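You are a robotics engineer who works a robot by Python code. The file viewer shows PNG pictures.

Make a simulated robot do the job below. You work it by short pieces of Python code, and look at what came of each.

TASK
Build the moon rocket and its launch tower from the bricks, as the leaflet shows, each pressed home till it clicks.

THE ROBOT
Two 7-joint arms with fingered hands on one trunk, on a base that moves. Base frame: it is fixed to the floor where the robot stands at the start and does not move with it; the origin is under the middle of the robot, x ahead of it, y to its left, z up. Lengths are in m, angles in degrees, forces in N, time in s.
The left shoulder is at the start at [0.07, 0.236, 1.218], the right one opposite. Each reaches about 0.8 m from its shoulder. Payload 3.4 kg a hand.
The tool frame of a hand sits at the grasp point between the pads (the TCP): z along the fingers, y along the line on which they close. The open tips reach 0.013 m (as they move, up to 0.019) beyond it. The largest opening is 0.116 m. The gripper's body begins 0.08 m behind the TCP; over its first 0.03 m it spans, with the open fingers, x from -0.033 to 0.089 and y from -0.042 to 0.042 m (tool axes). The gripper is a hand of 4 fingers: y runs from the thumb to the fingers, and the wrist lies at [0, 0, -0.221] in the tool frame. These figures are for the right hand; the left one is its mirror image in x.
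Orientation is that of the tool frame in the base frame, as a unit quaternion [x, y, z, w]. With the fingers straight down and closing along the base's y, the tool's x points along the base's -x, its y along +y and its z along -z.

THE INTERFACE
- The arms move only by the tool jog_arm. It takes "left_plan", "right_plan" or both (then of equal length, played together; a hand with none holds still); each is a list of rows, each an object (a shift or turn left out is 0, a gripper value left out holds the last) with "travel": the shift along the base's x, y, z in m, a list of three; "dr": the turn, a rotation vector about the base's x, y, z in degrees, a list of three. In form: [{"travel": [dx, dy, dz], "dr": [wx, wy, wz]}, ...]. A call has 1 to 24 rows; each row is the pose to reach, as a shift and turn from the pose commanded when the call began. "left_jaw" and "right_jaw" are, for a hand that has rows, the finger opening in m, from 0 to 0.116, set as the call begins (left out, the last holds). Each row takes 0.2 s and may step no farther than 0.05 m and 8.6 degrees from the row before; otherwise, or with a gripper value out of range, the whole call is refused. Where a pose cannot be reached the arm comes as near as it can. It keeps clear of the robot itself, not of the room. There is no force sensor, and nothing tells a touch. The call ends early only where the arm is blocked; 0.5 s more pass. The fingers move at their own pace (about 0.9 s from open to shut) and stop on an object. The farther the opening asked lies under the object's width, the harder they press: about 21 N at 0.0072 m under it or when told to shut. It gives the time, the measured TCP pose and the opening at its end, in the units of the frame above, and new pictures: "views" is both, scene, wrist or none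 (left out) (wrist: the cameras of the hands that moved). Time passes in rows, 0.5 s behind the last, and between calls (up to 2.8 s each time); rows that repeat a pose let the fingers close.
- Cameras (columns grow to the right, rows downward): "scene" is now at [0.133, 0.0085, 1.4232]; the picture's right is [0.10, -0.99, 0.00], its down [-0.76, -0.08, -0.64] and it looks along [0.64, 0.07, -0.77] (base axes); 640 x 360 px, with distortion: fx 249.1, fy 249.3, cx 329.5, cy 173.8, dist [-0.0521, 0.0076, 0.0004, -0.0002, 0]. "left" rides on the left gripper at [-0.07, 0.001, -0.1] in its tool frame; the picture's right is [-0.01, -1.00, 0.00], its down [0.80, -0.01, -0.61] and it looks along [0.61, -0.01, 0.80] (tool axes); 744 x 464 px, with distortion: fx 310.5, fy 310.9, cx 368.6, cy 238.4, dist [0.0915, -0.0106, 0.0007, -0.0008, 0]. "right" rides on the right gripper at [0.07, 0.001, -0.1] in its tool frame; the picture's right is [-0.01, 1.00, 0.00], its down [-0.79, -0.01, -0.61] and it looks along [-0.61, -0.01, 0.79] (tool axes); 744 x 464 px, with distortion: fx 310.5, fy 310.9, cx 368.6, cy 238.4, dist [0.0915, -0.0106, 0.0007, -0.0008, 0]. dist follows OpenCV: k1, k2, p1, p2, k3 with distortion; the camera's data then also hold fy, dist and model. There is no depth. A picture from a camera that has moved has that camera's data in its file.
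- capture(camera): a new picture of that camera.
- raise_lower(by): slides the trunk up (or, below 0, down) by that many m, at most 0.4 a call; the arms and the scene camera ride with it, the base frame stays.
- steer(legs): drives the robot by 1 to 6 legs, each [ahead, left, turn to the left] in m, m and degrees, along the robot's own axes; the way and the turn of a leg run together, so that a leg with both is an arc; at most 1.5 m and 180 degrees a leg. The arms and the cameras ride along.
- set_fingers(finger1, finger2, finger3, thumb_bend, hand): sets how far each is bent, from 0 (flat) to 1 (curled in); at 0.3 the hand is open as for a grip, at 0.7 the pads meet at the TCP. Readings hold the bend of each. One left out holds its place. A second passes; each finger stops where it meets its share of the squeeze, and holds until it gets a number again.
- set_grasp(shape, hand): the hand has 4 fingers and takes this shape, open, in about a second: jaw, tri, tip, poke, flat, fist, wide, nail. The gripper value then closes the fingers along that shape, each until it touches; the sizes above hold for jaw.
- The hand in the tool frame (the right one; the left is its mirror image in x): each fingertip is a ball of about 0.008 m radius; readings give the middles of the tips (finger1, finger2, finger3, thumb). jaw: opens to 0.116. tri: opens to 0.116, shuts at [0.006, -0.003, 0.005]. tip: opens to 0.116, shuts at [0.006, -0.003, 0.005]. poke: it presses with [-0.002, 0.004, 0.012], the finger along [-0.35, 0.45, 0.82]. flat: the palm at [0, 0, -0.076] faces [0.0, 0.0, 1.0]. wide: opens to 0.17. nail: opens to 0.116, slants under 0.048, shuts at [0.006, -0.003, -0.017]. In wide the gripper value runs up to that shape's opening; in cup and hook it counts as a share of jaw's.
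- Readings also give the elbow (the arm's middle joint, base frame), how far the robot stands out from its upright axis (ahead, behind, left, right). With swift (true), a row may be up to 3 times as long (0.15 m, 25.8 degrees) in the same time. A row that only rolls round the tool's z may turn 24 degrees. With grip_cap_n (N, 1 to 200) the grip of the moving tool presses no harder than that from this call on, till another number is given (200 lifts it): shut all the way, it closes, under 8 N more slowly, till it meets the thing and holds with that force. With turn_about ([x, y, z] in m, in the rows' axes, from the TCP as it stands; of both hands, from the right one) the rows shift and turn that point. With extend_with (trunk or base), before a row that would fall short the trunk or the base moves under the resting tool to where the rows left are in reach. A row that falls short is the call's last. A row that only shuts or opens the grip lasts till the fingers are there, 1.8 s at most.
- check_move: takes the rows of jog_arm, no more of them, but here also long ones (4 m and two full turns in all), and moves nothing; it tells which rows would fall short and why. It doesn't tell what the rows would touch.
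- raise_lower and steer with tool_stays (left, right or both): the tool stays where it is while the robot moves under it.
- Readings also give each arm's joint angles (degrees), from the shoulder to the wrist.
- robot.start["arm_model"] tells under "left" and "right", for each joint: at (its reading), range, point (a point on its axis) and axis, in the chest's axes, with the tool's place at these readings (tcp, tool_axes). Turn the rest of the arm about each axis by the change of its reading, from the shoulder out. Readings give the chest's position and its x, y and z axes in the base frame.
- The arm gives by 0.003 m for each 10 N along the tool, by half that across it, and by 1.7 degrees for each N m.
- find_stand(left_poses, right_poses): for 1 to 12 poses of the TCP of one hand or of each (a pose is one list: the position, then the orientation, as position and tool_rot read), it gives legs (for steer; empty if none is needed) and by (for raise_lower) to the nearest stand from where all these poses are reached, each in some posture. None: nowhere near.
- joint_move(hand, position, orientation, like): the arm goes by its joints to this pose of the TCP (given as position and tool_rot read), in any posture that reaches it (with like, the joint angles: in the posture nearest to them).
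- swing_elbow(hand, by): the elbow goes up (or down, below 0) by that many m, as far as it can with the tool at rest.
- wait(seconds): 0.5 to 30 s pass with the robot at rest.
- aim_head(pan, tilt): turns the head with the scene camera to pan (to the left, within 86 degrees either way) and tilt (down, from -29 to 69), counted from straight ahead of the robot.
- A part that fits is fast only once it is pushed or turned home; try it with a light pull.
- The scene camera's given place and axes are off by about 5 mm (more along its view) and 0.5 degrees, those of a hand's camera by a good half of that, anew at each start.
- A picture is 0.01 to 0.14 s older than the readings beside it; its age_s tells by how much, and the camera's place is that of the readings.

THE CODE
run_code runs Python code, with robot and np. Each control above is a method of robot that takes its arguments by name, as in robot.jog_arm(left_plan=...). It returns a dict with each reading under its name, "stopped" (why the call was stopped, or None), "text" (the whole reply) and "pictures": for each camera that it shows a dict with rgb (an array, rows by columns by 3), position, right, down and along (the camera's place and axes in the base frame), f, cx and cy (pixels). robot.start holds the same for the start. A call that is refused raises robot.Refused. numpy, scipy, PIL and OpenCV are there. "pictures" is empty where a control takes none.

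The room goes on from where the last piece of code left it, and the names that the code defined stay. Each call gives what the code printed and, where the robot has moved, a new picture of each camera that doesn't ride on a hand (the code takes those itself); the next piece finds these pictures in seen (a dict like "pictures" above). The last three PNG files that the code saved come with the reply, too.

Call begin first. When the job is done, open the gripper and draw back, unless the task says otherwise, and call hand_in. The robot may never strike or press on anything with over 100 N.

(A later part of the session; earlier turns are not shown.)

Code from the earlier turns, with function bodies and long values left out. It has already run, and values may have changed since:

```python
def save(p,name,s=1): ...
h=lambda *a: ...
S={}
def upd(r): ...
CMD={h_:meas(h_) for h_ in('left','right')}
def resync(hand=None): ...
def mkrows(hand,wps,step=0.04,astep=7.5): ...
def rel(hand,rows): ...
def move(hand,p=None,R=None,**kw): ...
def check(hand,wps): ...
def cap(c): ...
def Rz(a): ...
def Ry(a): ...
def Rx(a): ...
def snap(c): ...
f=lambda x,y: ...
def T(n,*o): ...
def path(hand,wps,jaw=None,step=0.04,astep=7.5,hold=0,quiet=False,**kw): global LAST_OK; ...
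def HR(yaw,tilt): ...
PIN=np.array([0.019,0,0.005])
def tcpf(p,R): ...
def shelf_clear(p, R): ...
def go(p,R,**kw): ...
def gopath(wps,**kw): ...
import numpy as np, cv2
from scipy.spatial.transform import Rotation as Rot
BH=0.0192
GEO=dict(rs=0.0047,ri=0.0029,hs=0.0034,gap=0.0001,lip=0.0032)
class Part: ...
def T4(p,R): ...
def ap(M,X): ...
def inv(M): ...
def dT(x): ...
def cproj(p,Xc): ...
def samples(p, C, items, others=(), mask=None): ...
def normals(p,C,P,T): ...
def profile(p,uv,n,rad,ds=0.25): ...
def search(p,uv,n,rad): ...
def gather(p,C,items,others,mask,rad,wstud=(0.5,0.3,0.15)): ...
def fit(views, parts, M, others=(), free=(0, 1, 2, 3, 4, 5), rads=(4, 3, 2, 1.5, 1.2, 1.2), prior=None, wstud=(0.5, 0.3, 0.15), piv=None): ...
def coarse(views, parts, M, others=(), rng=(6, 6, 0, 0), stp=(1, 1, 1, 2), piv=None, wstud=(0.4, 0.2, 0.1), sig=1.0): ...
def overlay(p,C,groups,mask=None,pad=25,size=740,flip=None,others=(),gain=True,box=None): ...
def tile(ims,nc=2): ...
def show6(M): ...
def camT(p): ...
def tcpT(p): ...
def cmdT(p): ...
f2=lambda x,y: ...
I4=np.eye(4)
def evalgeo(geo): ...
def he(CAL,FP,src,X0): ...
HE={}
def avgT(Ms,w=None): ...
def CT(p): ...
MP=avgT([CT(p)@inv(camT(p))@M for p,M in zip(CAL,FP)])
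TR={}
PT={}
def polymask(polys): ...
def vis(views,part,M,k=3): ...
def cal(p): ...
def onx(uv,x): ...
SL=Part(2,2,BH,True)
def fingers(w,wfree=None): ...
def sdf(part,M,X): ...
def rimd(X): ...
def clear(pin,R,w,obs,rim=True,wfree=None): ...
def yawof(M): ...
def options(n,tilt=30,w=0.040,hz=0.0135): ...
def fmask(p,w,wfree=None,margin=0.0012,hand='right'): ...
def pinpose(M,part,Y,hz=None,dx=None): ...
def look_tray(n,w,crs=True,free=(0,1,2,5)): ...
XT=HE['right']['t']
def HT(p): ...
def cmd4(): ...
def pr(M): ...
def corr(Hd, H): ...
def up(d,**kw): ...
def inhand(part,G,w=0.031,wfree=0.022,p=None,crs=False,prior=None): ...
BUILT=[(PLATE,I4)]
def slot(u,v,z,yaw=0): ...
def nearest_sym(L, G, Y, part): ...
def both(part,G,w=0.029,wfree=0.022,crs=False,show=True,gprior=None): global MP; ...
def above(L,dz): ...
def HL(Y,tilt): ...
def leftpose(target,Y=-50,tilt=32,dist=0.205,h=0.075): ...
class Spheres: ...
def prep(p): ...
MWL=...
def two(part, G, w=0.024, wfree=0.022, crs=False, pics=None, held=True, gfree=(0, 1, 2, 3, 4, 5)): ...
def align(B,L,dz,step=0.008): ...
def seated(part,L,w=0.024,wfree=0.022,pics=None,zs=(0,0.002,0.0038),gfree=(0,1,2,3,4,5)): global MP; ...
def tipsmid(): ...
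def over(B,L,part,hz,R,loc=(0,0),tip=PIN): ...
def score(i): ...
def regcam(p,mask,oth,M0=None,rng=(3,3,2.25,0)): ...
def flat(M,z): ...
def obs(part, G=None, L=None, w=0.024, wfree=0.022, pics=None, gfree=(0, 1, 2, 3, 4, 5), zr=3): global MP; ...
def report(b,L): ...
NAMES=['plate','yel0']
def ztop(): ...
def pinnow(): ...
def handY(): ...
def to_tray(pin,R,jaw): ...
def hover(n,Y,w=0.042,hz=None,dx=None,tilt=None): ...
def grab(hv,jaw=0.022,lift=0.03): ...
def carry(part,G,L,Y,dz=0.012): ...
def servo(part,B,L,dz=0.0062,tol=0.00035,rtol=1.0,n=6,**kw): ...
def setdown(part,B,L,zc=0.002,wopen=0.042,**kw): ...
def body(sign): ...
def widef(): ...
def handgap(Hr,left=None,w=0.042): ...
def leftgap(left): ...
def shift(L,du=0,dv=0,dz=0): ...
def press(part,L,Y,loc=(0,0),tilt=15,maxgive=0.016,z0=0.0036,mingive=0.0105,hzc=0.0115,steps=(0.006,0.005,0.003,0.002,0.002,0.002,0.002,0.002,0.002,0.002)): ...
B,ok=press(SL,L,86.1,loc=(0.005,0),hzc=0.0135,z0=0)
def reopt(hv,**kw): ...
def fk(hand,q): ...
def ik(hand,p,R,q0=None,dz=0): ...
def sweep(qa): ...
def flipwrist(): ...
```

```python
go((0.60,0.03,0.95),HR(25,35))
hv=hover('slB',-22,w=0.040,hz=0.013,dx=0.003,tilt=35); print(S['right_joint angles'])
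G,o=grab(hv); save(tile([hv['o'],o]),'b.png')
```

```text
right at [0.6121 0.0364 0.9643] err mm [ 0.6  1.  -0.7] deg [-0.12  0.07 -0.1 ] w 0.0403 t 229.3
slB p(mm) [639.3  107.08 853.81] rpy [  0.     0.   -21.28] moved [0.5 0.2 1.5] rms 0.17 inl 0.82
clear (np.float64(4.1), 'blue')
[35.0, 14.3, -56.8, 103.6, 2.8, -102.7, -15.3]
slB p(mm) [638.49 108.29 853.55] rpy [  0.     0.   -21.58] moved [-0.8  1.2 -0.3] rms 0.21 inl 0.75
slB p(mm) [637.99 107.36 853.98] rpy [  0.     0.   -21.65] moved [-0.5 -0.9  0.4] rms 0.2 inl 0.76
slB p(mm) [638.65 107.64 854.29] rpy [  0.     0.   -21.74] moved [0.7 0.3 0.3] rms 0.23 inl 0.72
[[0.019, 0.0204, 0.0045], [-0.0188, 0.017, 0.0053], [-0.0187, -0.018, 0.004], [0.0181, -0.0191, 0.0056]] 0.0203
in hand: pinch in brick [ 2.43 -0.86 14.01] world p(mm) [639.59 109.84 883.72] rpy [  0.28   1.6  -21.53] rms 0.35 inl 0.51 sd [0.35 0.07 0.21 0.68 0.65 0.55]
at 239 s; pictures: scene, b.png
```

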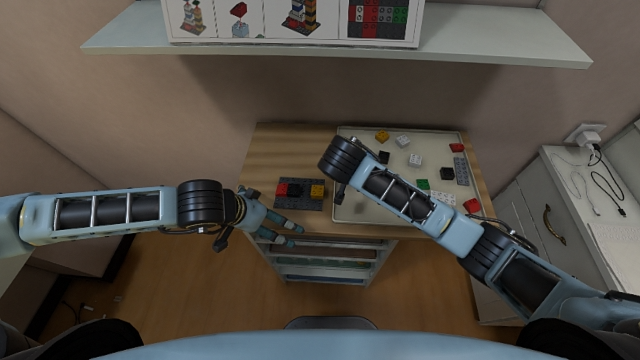

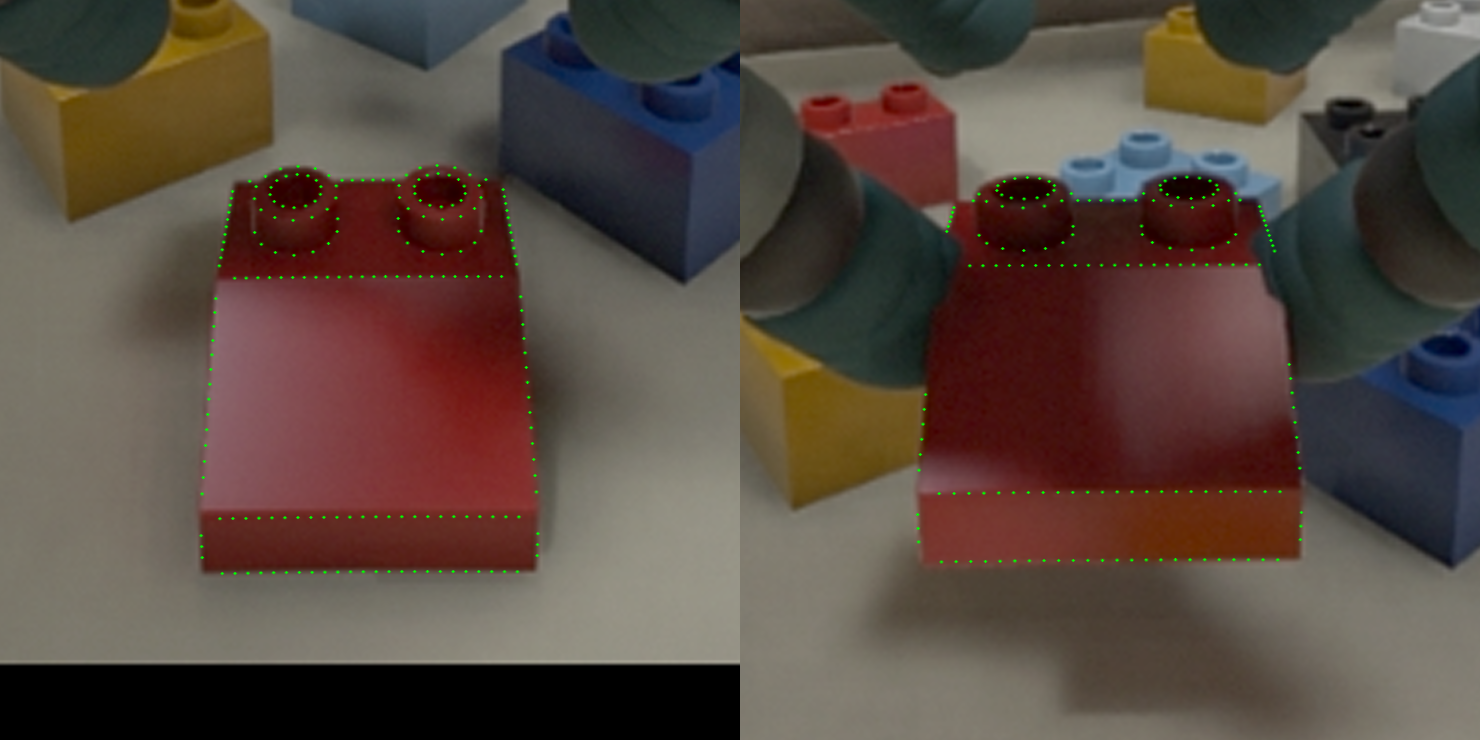

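```python
TR.pop('slB')
p=snap('right'); ph=hv['p']
for lip in[0.0064,0.0067,0.007,0.0073,0.0076,0.008]:
    P_=Part(2,2,BH,True,geo=dict(lip=lip))
    G2,i1=fit([(p,XT,fmask(p,0.026,0.022))],[(P_,I4)],G,rads=(3,2,1.5,1.2),piv=(0,0,0.013))
    M2,i2=fit([(ph,CT(ph),fmask(ph,0.04))],[(P_,I4)],T4((0.6393,0.1071,0.8538),Rz(-21.3)),rads=(3,2,1.5,1.2),free=(0,1,2,5))
    print(lip,round(i1['inl'],2),round(i2['inl'],2),show6(HT(p)@G2))
```

```text
0.0064 0.5 0.82 p(mm) [639.5  109.83 883.81] rpy [ -0.     1.43 -21.64]
0.0067 0.62 0.71 p(mm) [639.82 109.57 883.59] rpy [ -0.61   0.61 -21.82]
0.007 0.69 0.77 p(mm) [640.13 109.42 883.4 ] rpy [ -0.75  -0.18 -21.85]
0.0073 0.65 0.8 p(mm) [640.22 109.38 883.36] rpy [ -0.75  -0.74 -21.9 ]
0.0076 0.6 0.71 p(mm) [640.42 109.21 883.26] rpy [ -1.2   -1.   -22.05]
0.008 0.71 0.78 p(mm) [640.3  109.26 883.3 ] rpy [ -1.13  -0.51 -21.96]
at 239 s; pictures: none, as the robot has not moved
```

```python
q=B['pics'][1]; p_=B['pics'][0]; Wl=B['MP']@BUILT[3][1]
for lip in np.arange(0.0064,0.0085,0.0003):
    P_=Part(2,2,BH,True,geo=dict(lip=lip))
    out=[]
    for pp,CC in[(q,B['Cl2']),(p_,B['C2'])]:
        P,T_,Lb=samples(pp,CC,[(P_,Wl)]); k=np.isin(Lb,[3,8,14])
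        uv,nn=normals(pp,CC,P[k],T_[k]); s,g=profile(pp,uv,nn,0.5); out.append(round(float(g[:,len(s)//2].mean()),2))
    print(round(lip,4),out)
```

```text
0.0064 [0.85, 1.14]
0.0067 [0.94, 1.3]
0.007 [1.02, 1.45]
0.0073 [1.05, 1.37]
0.0076 [1.04, 1.18]
0.0079 [0.97, 1.0]
0.0082 [0.87, 0.84]
0.0085 [0.74, 0.68]
at 239 s; pictures: none, as the robot has not moved
```

```python
GEO['lip']=0.0072; SLo=SL; SL=Part(2,2,BH,True)
for k in PT:
    if PT[k] is SLo: PT[k]=SL
BUILT=[(SL if a is SLo else a,b) for a,b in BUILT]
p,m,G=inhand(SL,G,w=0.026)
LPA=leftpose((0.608,0.24,0.865),Y=-35,tilt=25,dist=0.195,h=0.085)
L=slot(16,0,0,180); print(handgap(MP@L@inv(G),LPA))
move('left',*LPA,step=0.02)
carry(SL,G,L,86,dz=0.029)
B=obs(SL,G); report(B,L)
B=servo(SL,B,L,dz=0.0225,tol=0.0002,rtol=0.7); save(B['o'],'b.png')
```

```text
in hand: pinch in brick [ 2.27 -0.9  14.22] world p(mm) [640.17 109.4  883.39] rpy [ -0.74  -0.6  -21.91] rms 0.24 inl 0.69 sd [0.33 0.07 0.2  0.6  0.49 0.56]
0.041956407392415684
left at [0.536  0.2925 0.8897] err mm [1.1 1.3 0.7] deg [ 0.15 -0.14 -0.27] w 0.1693 t 240.1
off uvz [ 2.07  0.97 29.54] rot [ 0.1 -0.8  0.3] | inl 0.58 0.72 0.62 | plate [609.  251.4 849.9] -94.1 | pinch [ 3.6 -0.9 13.6]
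off uvz [-0.98 -0.55 23.65] rot [-0.2  0.2  0. ] | inl 0.61 0.73 0.62 | plate [608.1 251.7 849. ] -93.9 | pinch [ 3.4 -0.9 13.8]
off uvz [-0.36  0.49 22.34] rot [-0.2  0.3  0. ] | inl 0.61 0.73 0.61 | plate [607.5 251.6 849.5] -93.9 | pinch [ 3.5 -0.9 13.7]
off uvz [ 1.07 -0.27 22.59] rot [-0.1  0.1 -0.4] | inl 0.61 0.74 0.62 | plate [607.9 252.1 850.1] -94.0 | pinch [ 3.6 -0.9 13.7]
off uvz [-0.04  0.93 22.08] rot [-0.2  0.2 -0.1] | inl 0.61 0.73 0.62 | plate [607.5 251.4 850.1] -93.9 | pinch [ 3.6 -0.9 13.7]
off uvz [ 0.35 -0.07 22.3 ] rot [-0.2  0.3 -0.2] | inl 0.61 0.74 0.61 | plate [608.6 251.7 850.2] -93.9 | pinch [ 3.6 -0.9 13.7]
off uvz [-0.42  0.01 22.63] rot [-0.1  0.2 -0.2] | inl 0.61 0.73 0.62 | plate [608.2 251.7 849.6] -93.9 | pinch [ 3.5 -0.9 13.7]
at 250 s; pictures: scene, b.png
```

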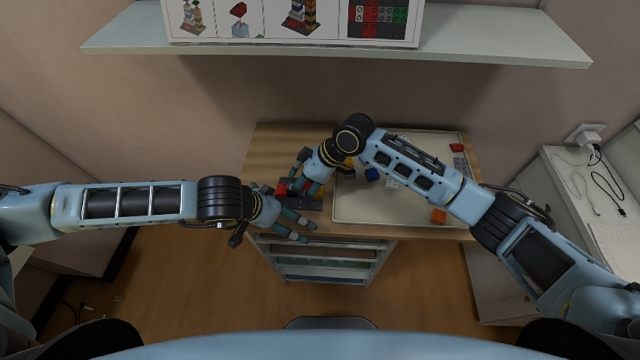

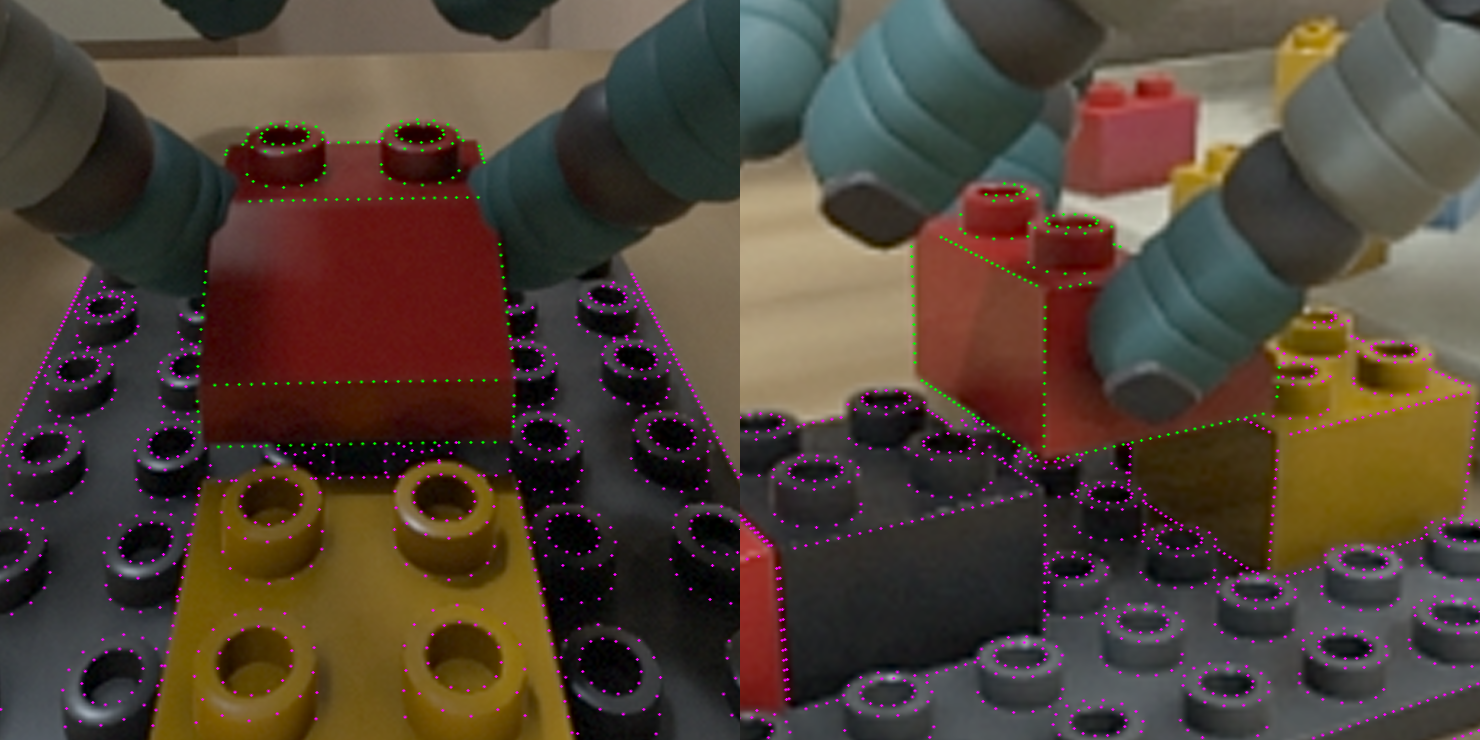

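```python
def tilted(L,ang,du=0,dv=0,axis='y'):
    M=L.copy(); M[:3,:3]=Rot.from_euler(axis,ang,degrees=True).as_matrix()@L[:3,:3]; return shift(M,du,dv)
Lt=tilted(L,-6,du=1.3)
B=servo(SL,B,Lt,dz=0.0225,tol=0.0007,rtol=1.2,n=3)
B=servo(SL,B,Lt,dz=0.0195,tol=0.0009,rtol=1.5,n=1); report(B,L); save(B['o'],'b.png')
```

```text
off uvz [-0.11  0.1  22.49] rot [ 0.3 -0.  -0. ] | inl 0.60 0.71 0.62 | plate [608.1 251.8 850.3] -93.9 | pinch [ 3.5 -0.9 13.7]
off uvz [-0.32 -0.96 19.71] rot [ 0.1 -0.3 -0.3] | inl 0.57 0.70 0.62 | plate [608.6 251.8 850. ] -94.0 | pinch [ 3.5 -0.9 13.7]
off uvz [ 0.98 -0.96 19.71] rot [ 0.1 -6.3 -0.3] | inl 0.57 0.70 0.62 | plate [608.6 251.8 850. ] -94.0 | pinch [ 3.5 -0.9 13.7]
at 252 s; pictures: scene, b.png
```

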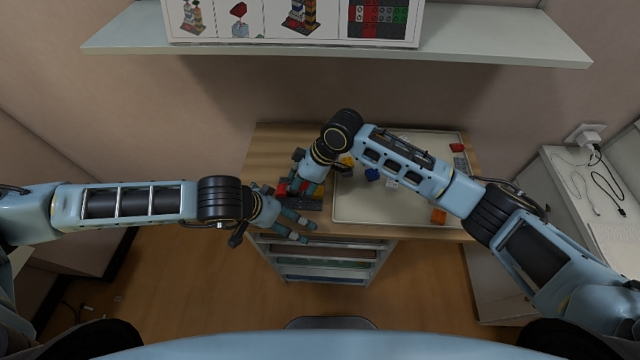

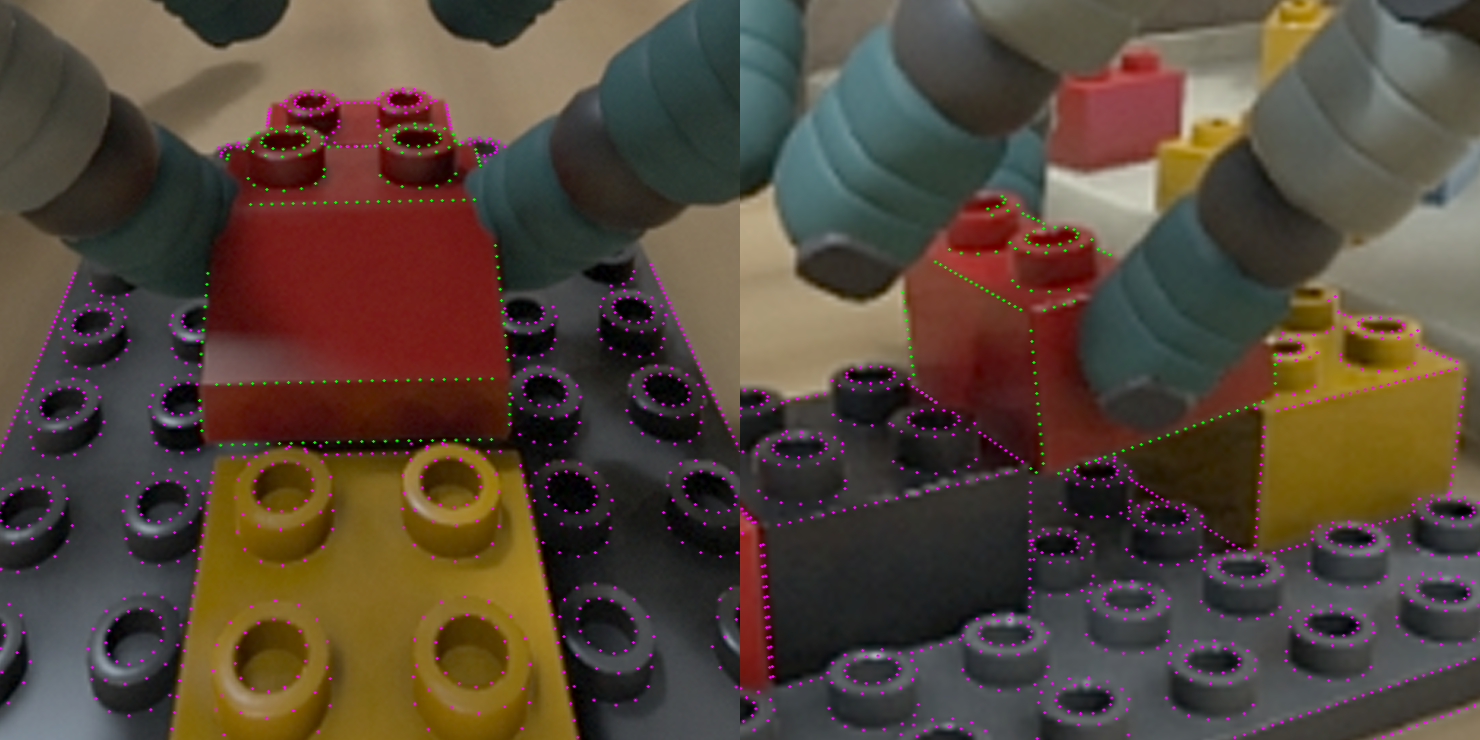

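```python
def jog(du=0,dv=0,dz=0,**kw): return move('right',CMD['right'][0]+MP[:3,:3]@np.array([du,dv,dz])*1e-3,quiet=True,hold=1,**kw)
jog(-1.6,0.7,-0.3); B=obs(SL,B['G'],zr=1.5); report(B,L)
jog(0,0,-3.5,step=0.002); B=obs(SL,B['G'],zr=3); report(B,L); save(B['o'],'b.png')
```

```text
off uvz [ 0.13 -0.21 19.87] rot [-0.3 -6.  -0.1] | inl 0.59 0.70 0.62 | plate [608.3 252.6 849.8] -94.1 | pinch [ 3.4 -0.9 13.7]
off uvz [ 0.17  0.05 16.59] rot [-0.1 -7.2 -0.3] | inl 0.66 0.69 0.61 | plate [608.4 251.6 850. ] -94.0 | pinch [ 3.6 -0.9 13.7]
at 254 s; pictures: scene, b.png
```

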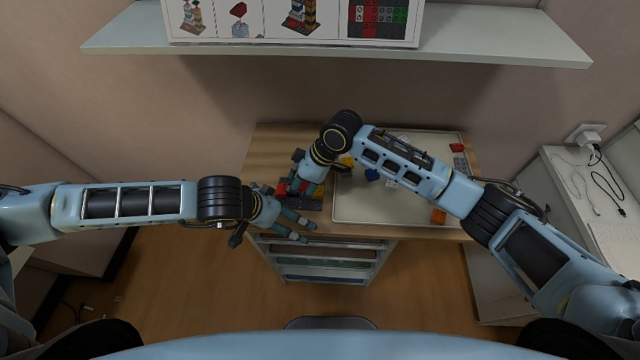

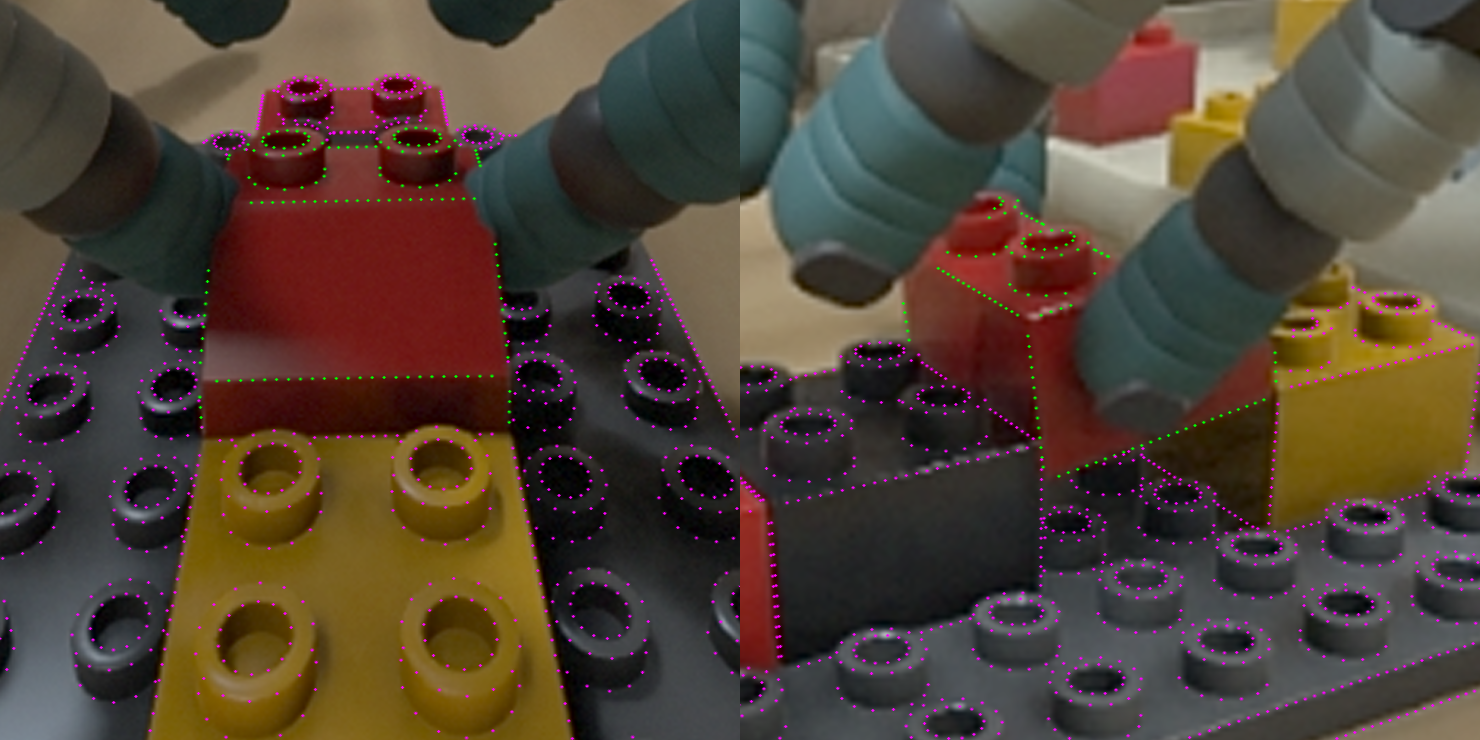

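```python
B=servo(SL,B,tilted(L,-2),dz=0.0135,n=1); report(B,L)
B=servo(SL,B,L,dz=0.0065,tol=0.0004,rtol=1.5,n=3); save(B['o'],'b.png')
```

```text
off uvz [-0.04 -0.1  12.62] rot [ 0.   0.5 -0.1] | inl 0.65 0.68 0.60 | plate [608.6 252.2 849.6] -93.8 | pinch [ 3.6 -0.9 13.8]
off uvz [-0.04 -0.1  12.62] rot [ 0.  -1.5 -0.1] | inl 0.65 0.68 0.60 | plate [608.6 252.2 849.6] -93.8 | pinch [ 3.6 -0.9 13.8]
off uvz [-0.35 -0.09  7.43] rot [-0.4  0.1 -0.2] | inl 0.62 0.67 0.61 | plate [608.7 251.7 850.1] -93.7 | pinch [ 3.5 -0.9 13.8]
at 256 s; pictures: scene, b.png
```

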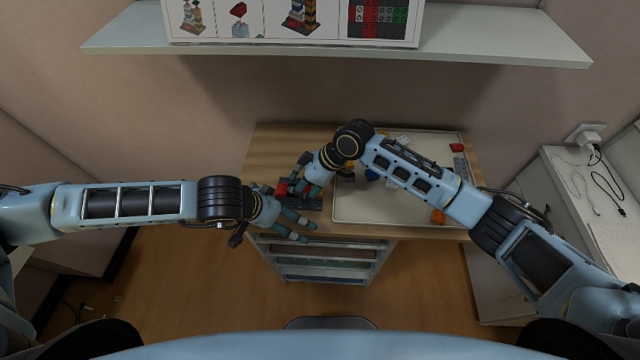

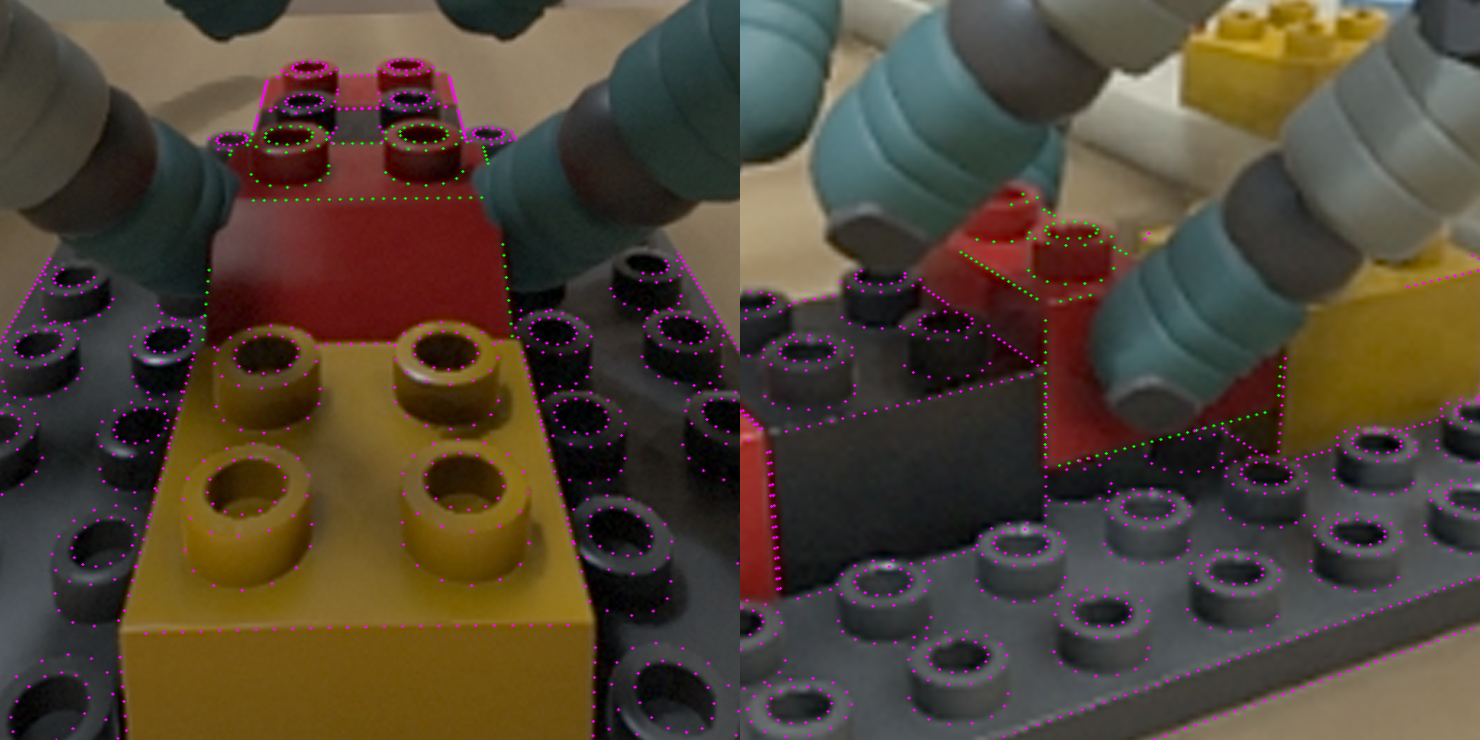

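```python
B,ok=setdown(SL,B,L); print(ok); o1=B['o']
if ok: B,ok=press(SL,L,86.1,loc=(0.005,0),hzc=0.0135); print(ok)
save(np.vstack([o1,B['o']]),'b.png')
```

```text
off uvz [-0.35 -0.09  7.43] rot [-0.4  0.1 -0.2] | inl 0.62 0.67 0.61 | plate [608.7 251.7 850.1] -93.7 | pinch [ 3.5 -0.9 13.8]
off uvz [ 0.33 -0.13  3.61] rot [-0.  -0.4 -0.5] | inl 0.66 0.64 0.60 | plate [607.8 253.2 849.6] -93.9 | pinch [ 3.2 -0.6 12.1]
off uvz [0.2  0.05 3.62] rot [ 0.2 -0.4 -0.1] | inl 0.67 0.69 0.62 | plate [608.4 252.9 849.7] -93.9 | pinch [ 3.8 -0.8 40.8]
True
off uvz [-0.31 -0.12  3.8 ] rot [-0.2 -0.1  0.6] | inl 0.69 0.68 0.61 | plate [608.5 253.2 850.6] -93.9 | pinch [ 5.9 -0.5 39.7]
off uvz [-0.4  -0.18  3.86] rot [-0.3 -0.1  0.7] | inl 0.71 0.68 0.61 | plate [608.1 253.  850.5] -93.9 | pinch [ 4.7 -1.6 36.1]
 dep 9 give [-0.9 -1.4  2.9] off uvz [-0.18 -0.09  2.15] rot [ 3.8 -2.   0.6] | inl 0.69 0.67 0.59 | plate [607.7 252.5 849.6] -93.8 | pinch [ 3.  -2.9 31.2]
 dep 14 give [-0.8 -1.7  6.3] off uvz [-0.05 -0.02  0.83] rot [-0.1 -1.9  0.3] | inl 0.78 0.67 0.61 | plate [607.7 252.6 849.9] -93.8 | pinch [ 3.1 -1.5 31. ]
 dep 17 give [-0.1 -2.1  9. ] off uvz [-0.1  -0.16  0.36] rot [-0.5 -0.6  0.6] | inl 0.70 0.65 0.60 | plate [608.2 252.9 850. ] -93.9 | pinch [ 3.2 -1.2 31. ]
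 dep 19 give [ 0.1 -2.2 10.8] off uvz [-0.08 -0.09  0.39] rot [-0.5 -0.5 -0. ] | inl 0.74 0.66 0.61 | plate [608.4 252.8 850.6] -93.9 | pinch [ 3.3 -1.3 30.8]
off uvz [ 0.21 -0.    0.25] rot [ 0.1 -0.3  0. ] | inl 0.67 0.70 0.61 | plate [607.  252.9 849.6] -93.9 | pinch [ 2.7 -2.1 54.9]
True
at 269 s; pictures: scene, b.png
```

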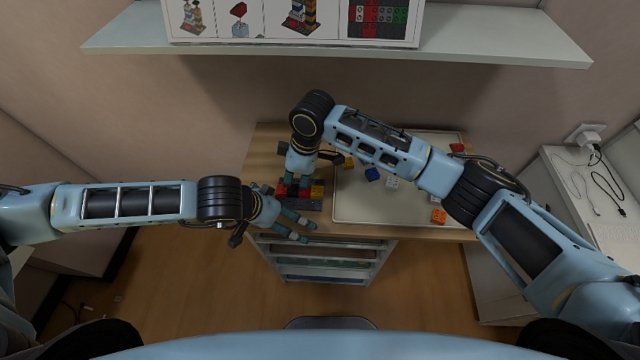

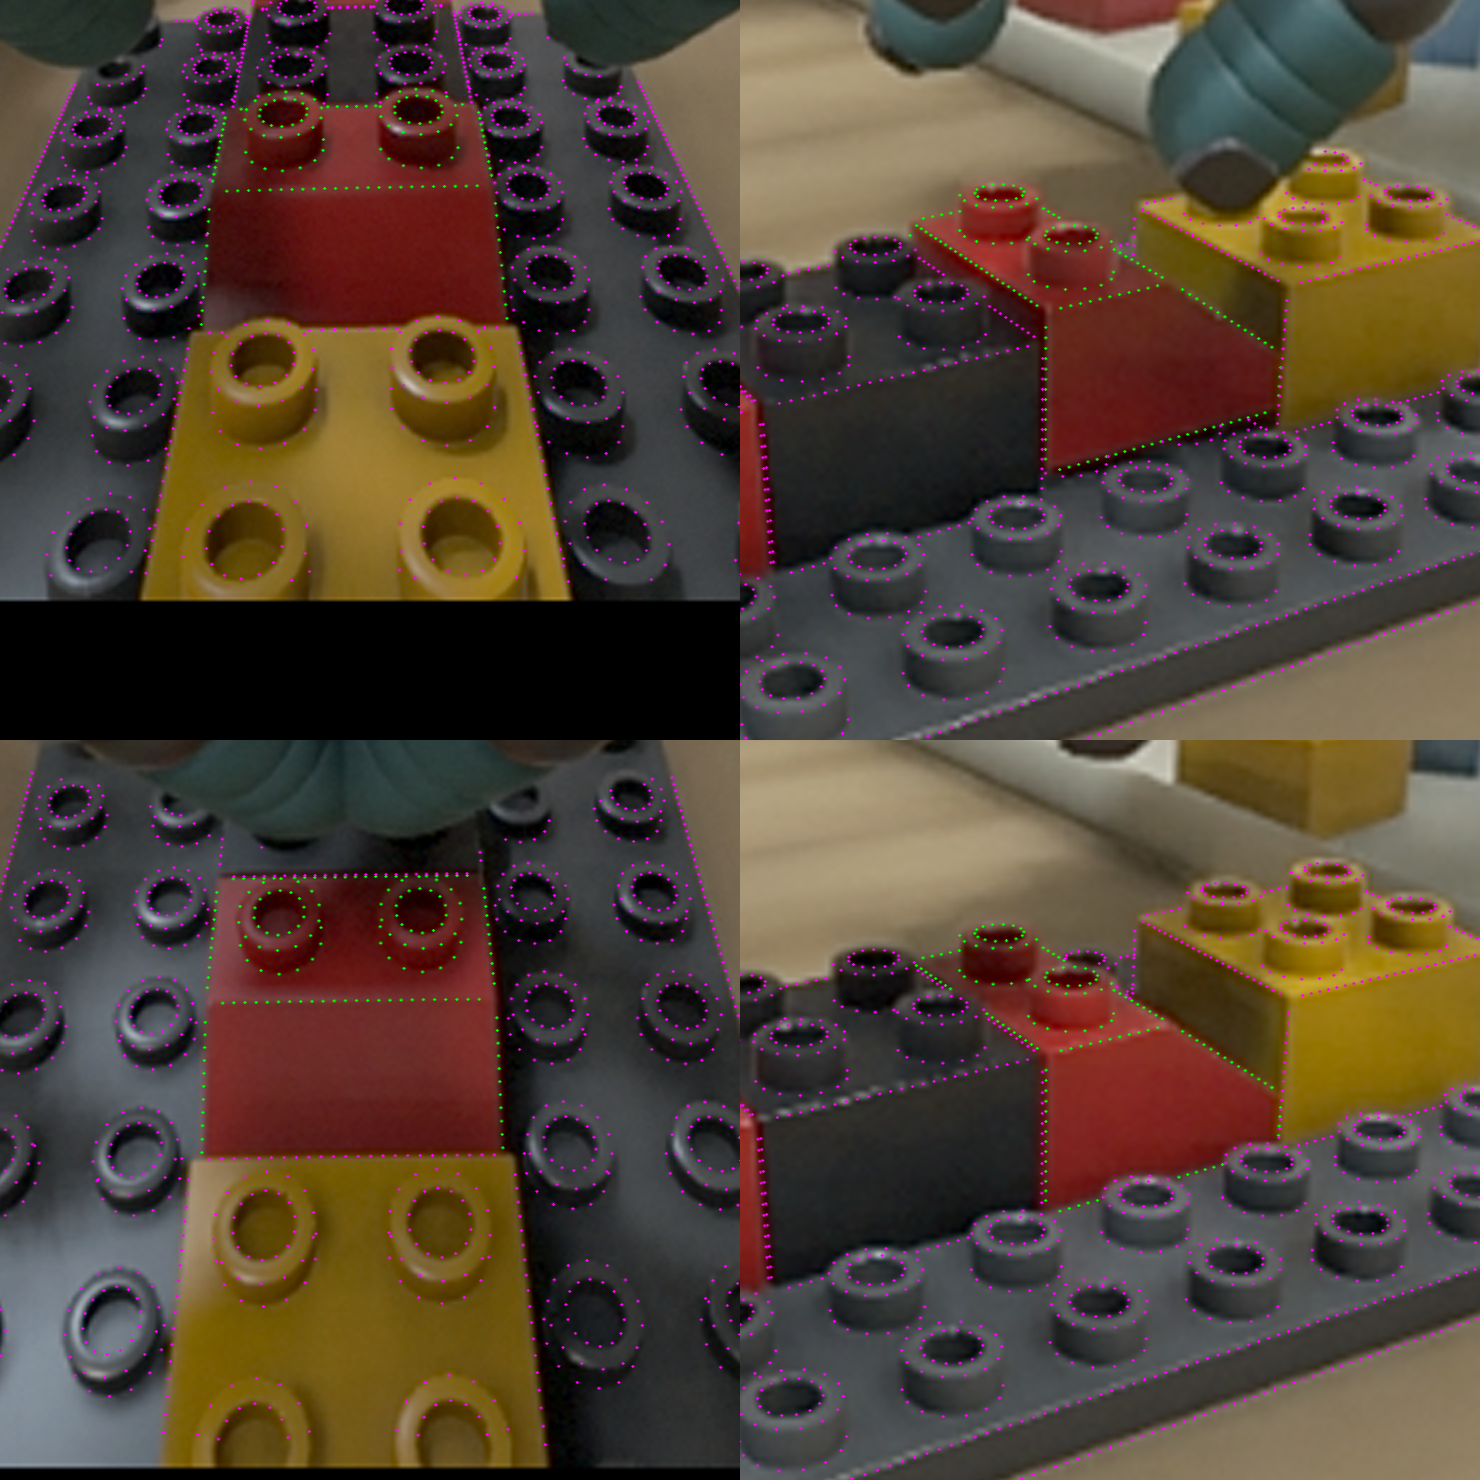

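```python
BUILT.append((SL,L)); NAMES.append('slR')
Lb=slot(-16,32,0,-90); Lf=slot(-16,-32,0,90)
def handpose(L,Y,tilt=30,loc=(0.004,0,0.014)):
    R=HR(Y,tilt); return T4(tcpf(ap(MP@L,np.array([loc]))[0],R),R)
for nm,L_,Ys in[('back',Lb,(-90,-100,-110)),('front',Lf,(-70,-80,-90))]:
    c=(MP@L_)[:3,3]
    for Y in Ys:
        for dist in(0.2,0.215):
            lp=leftpose((c[0],c[1],0.865),Y=Y,tilt=25,dist=dist,h=0.085)
            print(nm,Y,dist,round(min(handgap(handpose(L_,-4,t,loc),lp) for t,loc in[(30,(0.004,0,0.014)),(33,(0.004,0,0.06)),(15,(0.005,0,0.03))]),3),np.round(leftgap(lp),3),round(shelf_clear(*lp),3),ik('left',*lp))
```

```text
back -90 0.2 0.032 [0.055 0.035] 0.067 (array([ 64,  53, -80,  90, -84,  65,  30]), 0.0, array([0.39, 0.61, 1.16]))
back -90 0.215 0.046 [0.063 0.035] 0.067 (array([ 64,  55, -80,  89, -83,  65,  27]), 0.0, array([0.38, 0.61, 1.16]))
back -100 0.2 0.034 [0.058 0.035] 0.057 (array([ 68,  47, -84,  80, -78,  69,  16]), 0.0, array([0.41, 0.59, 1.16]))
back -100 0.215 0.048 [0.068 0.035] 0.057 (array([ 69,  48, -84,  78, -77,  70,  13]), 0.0, array([0.41, 0.59, 1.16]))
back -110 0.2 0.036 [0.063 0.035] 0.056 (array([ 73,  40, -89,  68, -73,  74,   2]), 0.0, array([0.43, 0.56, 1.17]))
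back -110 0.215 0.05 [0.072 0.035] 0.056 (array([ 73,  40, -89,  66, -72,  74,   0]), 0.0, array([0.43, 0.56, 1.17]))
front -70 0.2 0.015 [0.068 0.035] 0.154 (array([  52,   72,  -76,  122, -103,   53,   67]), 0.0, array([0.31, 0.66, 1.17]))
front -70 0.215 0.029 [0.078 0.035] 0.159 (array([  49,   75,  -74,  123, -101,   53,   64]), 0.0, array([0.3 , 0.66, 1.18]))
front -80 0.2 0.024 [0.061 0.035] 0.128 (array([ 53,  68, -75, 115, -94,  58,  50]), 0.0, array([0.32, 0.65, 1.16]))
front -80 0.215 0.038 [0.071 0.035] 0.131 (array([ 52,  71, -74, 115, -93,  57,  48]), 0.0, array([0.31, 0.66, 1.17]))
front -90 0.2 0.034 [0.058 0.035] 0.104 (array([ 57,  64, -77, 107, -88,  62,  36]), 0.0, array([0.34, 0.64, 1.16]))
front -90 0.215 0.048 [0.068 0.035] 0.105 (array([ 57,  66, -76, 106, -87,  62,  33]), 0.0, array([0.34, 0.65, 1.16]))
at 269 s; pictures: none, as the robot has not moved
```

```python
hv=hover('slA',7,w=0.041,hz=0.0125,dx=0.0035); print(S['right_joint angles'])
G,o=grab(hv); TR.pop('slA')
c=(MP@Lb)[:3,3]; LPB=leftpose((c[0],c[1],0.865),Y=-100,tilt=25,dist=0.2,h=0.085)
mid=leftpose((0.608,0.27,0.875),Y=-65,tilt=25,dist=0.215,h=0.09)
path('left',[mid,LPB],step=0.03)
q=snap('left'); save(q['rgb'][::-1,::-1],'a.png',1.5); save(tile([hv['o'],o]),'b.png')
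```

```text
slA p(mm) [782.69 106.02 852.75] rpy [   0.      0.   -173.58] moved [-0.3 -0.6 -0.9] rms 0.22 inl 0.72
clear (np.float64(4.6), 'rim')
[53.4, 11.9, -54.6, 70.2, 29.2, -74.3, -51.9]
slA p(mm) [783.61 105.88 853.21] rpy [   0.      0.   -173.41] moved [ 0.9 -0.1  0.5] rms 0.17 inl 0.81
slA p(mm) [782.74 105.94 853.74] rpy [   0.      0.   -173.36] moved [-0.9  0.1  0.5] rms 0.23 inl 0.71
[[0.019, 0.0196, 0.0048], [-0.0184, 0.0163, 0.0037], [-0.0193, -0.0157, 0.0037], [0.018, -0.0192, 0.0052]] 0.0196
in hand: pinch in brick [ 5.11  0.9  13.47] world p(mm) [783.9  108.24 882.92] rpy [  -0.12   -0.31 -173.65] rms 0.22 inl 0.73 sd [0.39 0.29 0.33 1.05 0.51 1.59]
left at [0.6562 0.3608 0.8881] err mm [-0.6  1.3 -0.9] deg [-0.18 -0.13 -0.02] w 0.1693 t 282.5
at 282 s; pictures: scene, a.png, b.png
```

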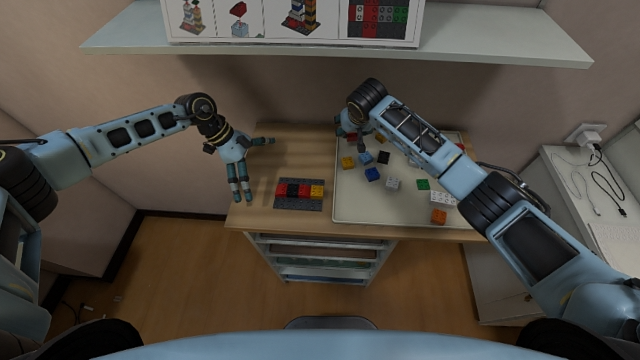

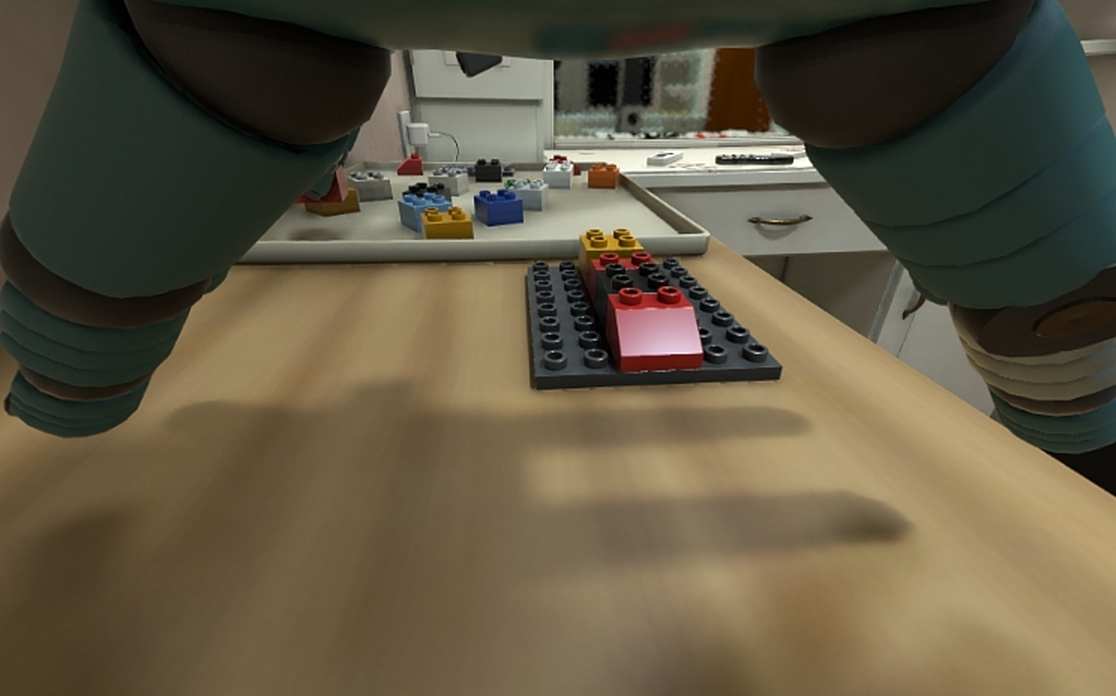

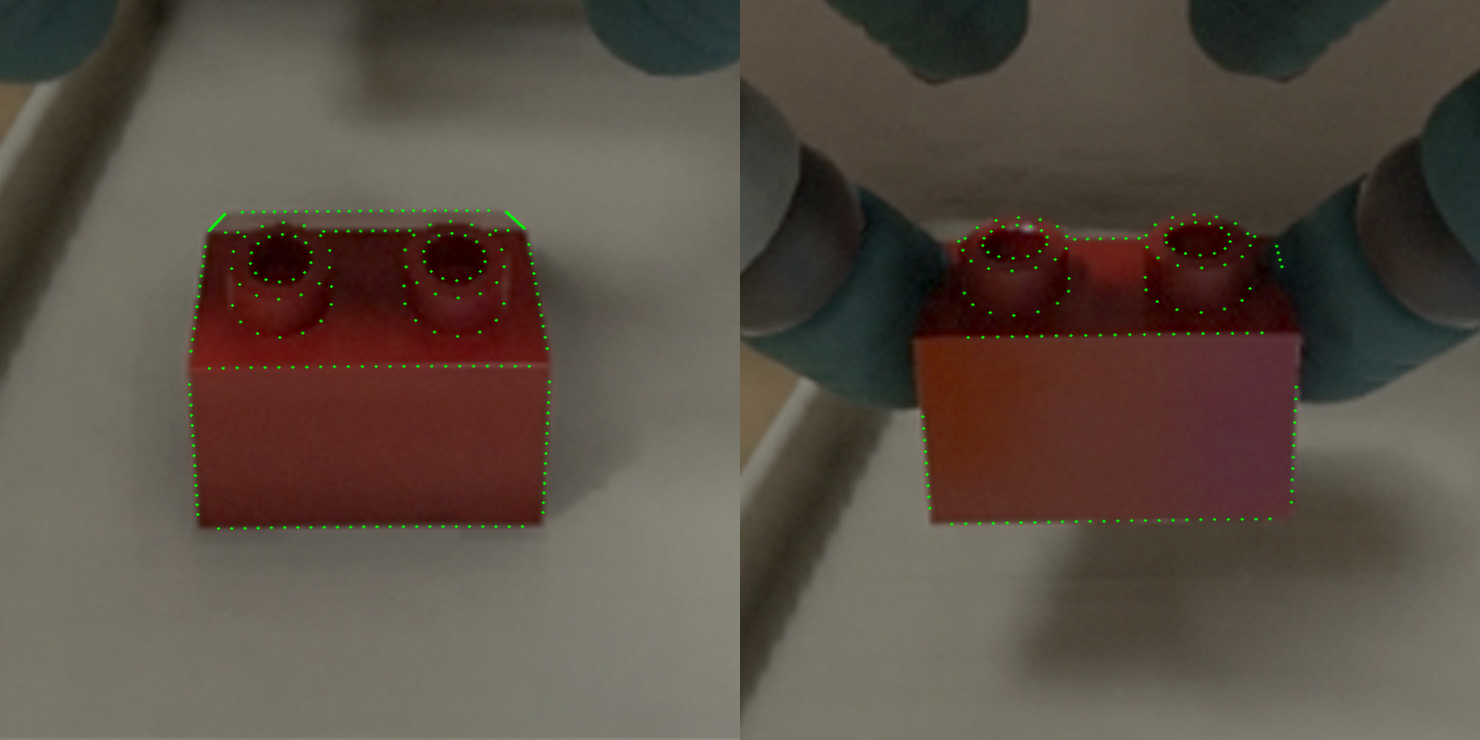

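```python
def recal_left():
    q=snap('left'); M,i,C2=regcam(q,MWL,[],rng=(6,6,4.5,0)); print('left',show6(M),round(i['inl'],2))
    if i['inl']>0.55: HE['left']['c']=inv(camT(q))@C2; HE['left']['t']=inv(tcpT(q))@C2
    return overlay(q,C2,[[(a,MP@b) for a,b in BUILT]],MWL,flip=True)
o0=recal_left()
def fingerclear(L,G,w=0.03,dz=0.002):
    H=MP@above(L,dz)@inv(G); return clear(ap(H,PIN[None])[0],pr(H)[1],w,{n_:(a,MP@b) for n_,(a,b) in zip(NAMES,BUILT)},rim=False,wfree=min(w,0.022) if w<0.035 else w)
L=Lb; print(fingerclear(L,G),fingerclear(L,G,0.042))
carry(SL,G,shift(L,0,4),-4,dz=0.026); print(S['right_joint angles'])
B=obs(SL,G); report(B,L)
B=servo(SL,B,shift(L,0,2.5),dz=0.012,tol=0.001,n=2); save(o0,'a.png'); save(B['o'],'b.png')
```

```text
left p(mm) [608.18 252.75 849.47] rpy [  0.12   0.07 -93.83] 0.61
(np.float64(-0.9), 'slR') (np.float64(-0.9), 'slR')
[46.2, -6.8, -66.4, 79.3, 11.4, -93.5, -19.8]
off uvz [ 0.47  2.3  27.44] rot [-0.6  0.2  0.1] | inl 0.59 0.57 0.57 | plate [606.8 253.4 849.9] -94.0 | pinch [ 3.9  1.  12.7]
off uvz [-0.08  0.51 11.9 ] rot [ 0.1 -1.  -0.9] | inl 0.69 0.55 0.54 | plate [607.8 252.9 850.9] -93.9 | pinch [ 4.1  0.8 12.8]
at 287 s; pictures: scene, a.png, b.png
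```

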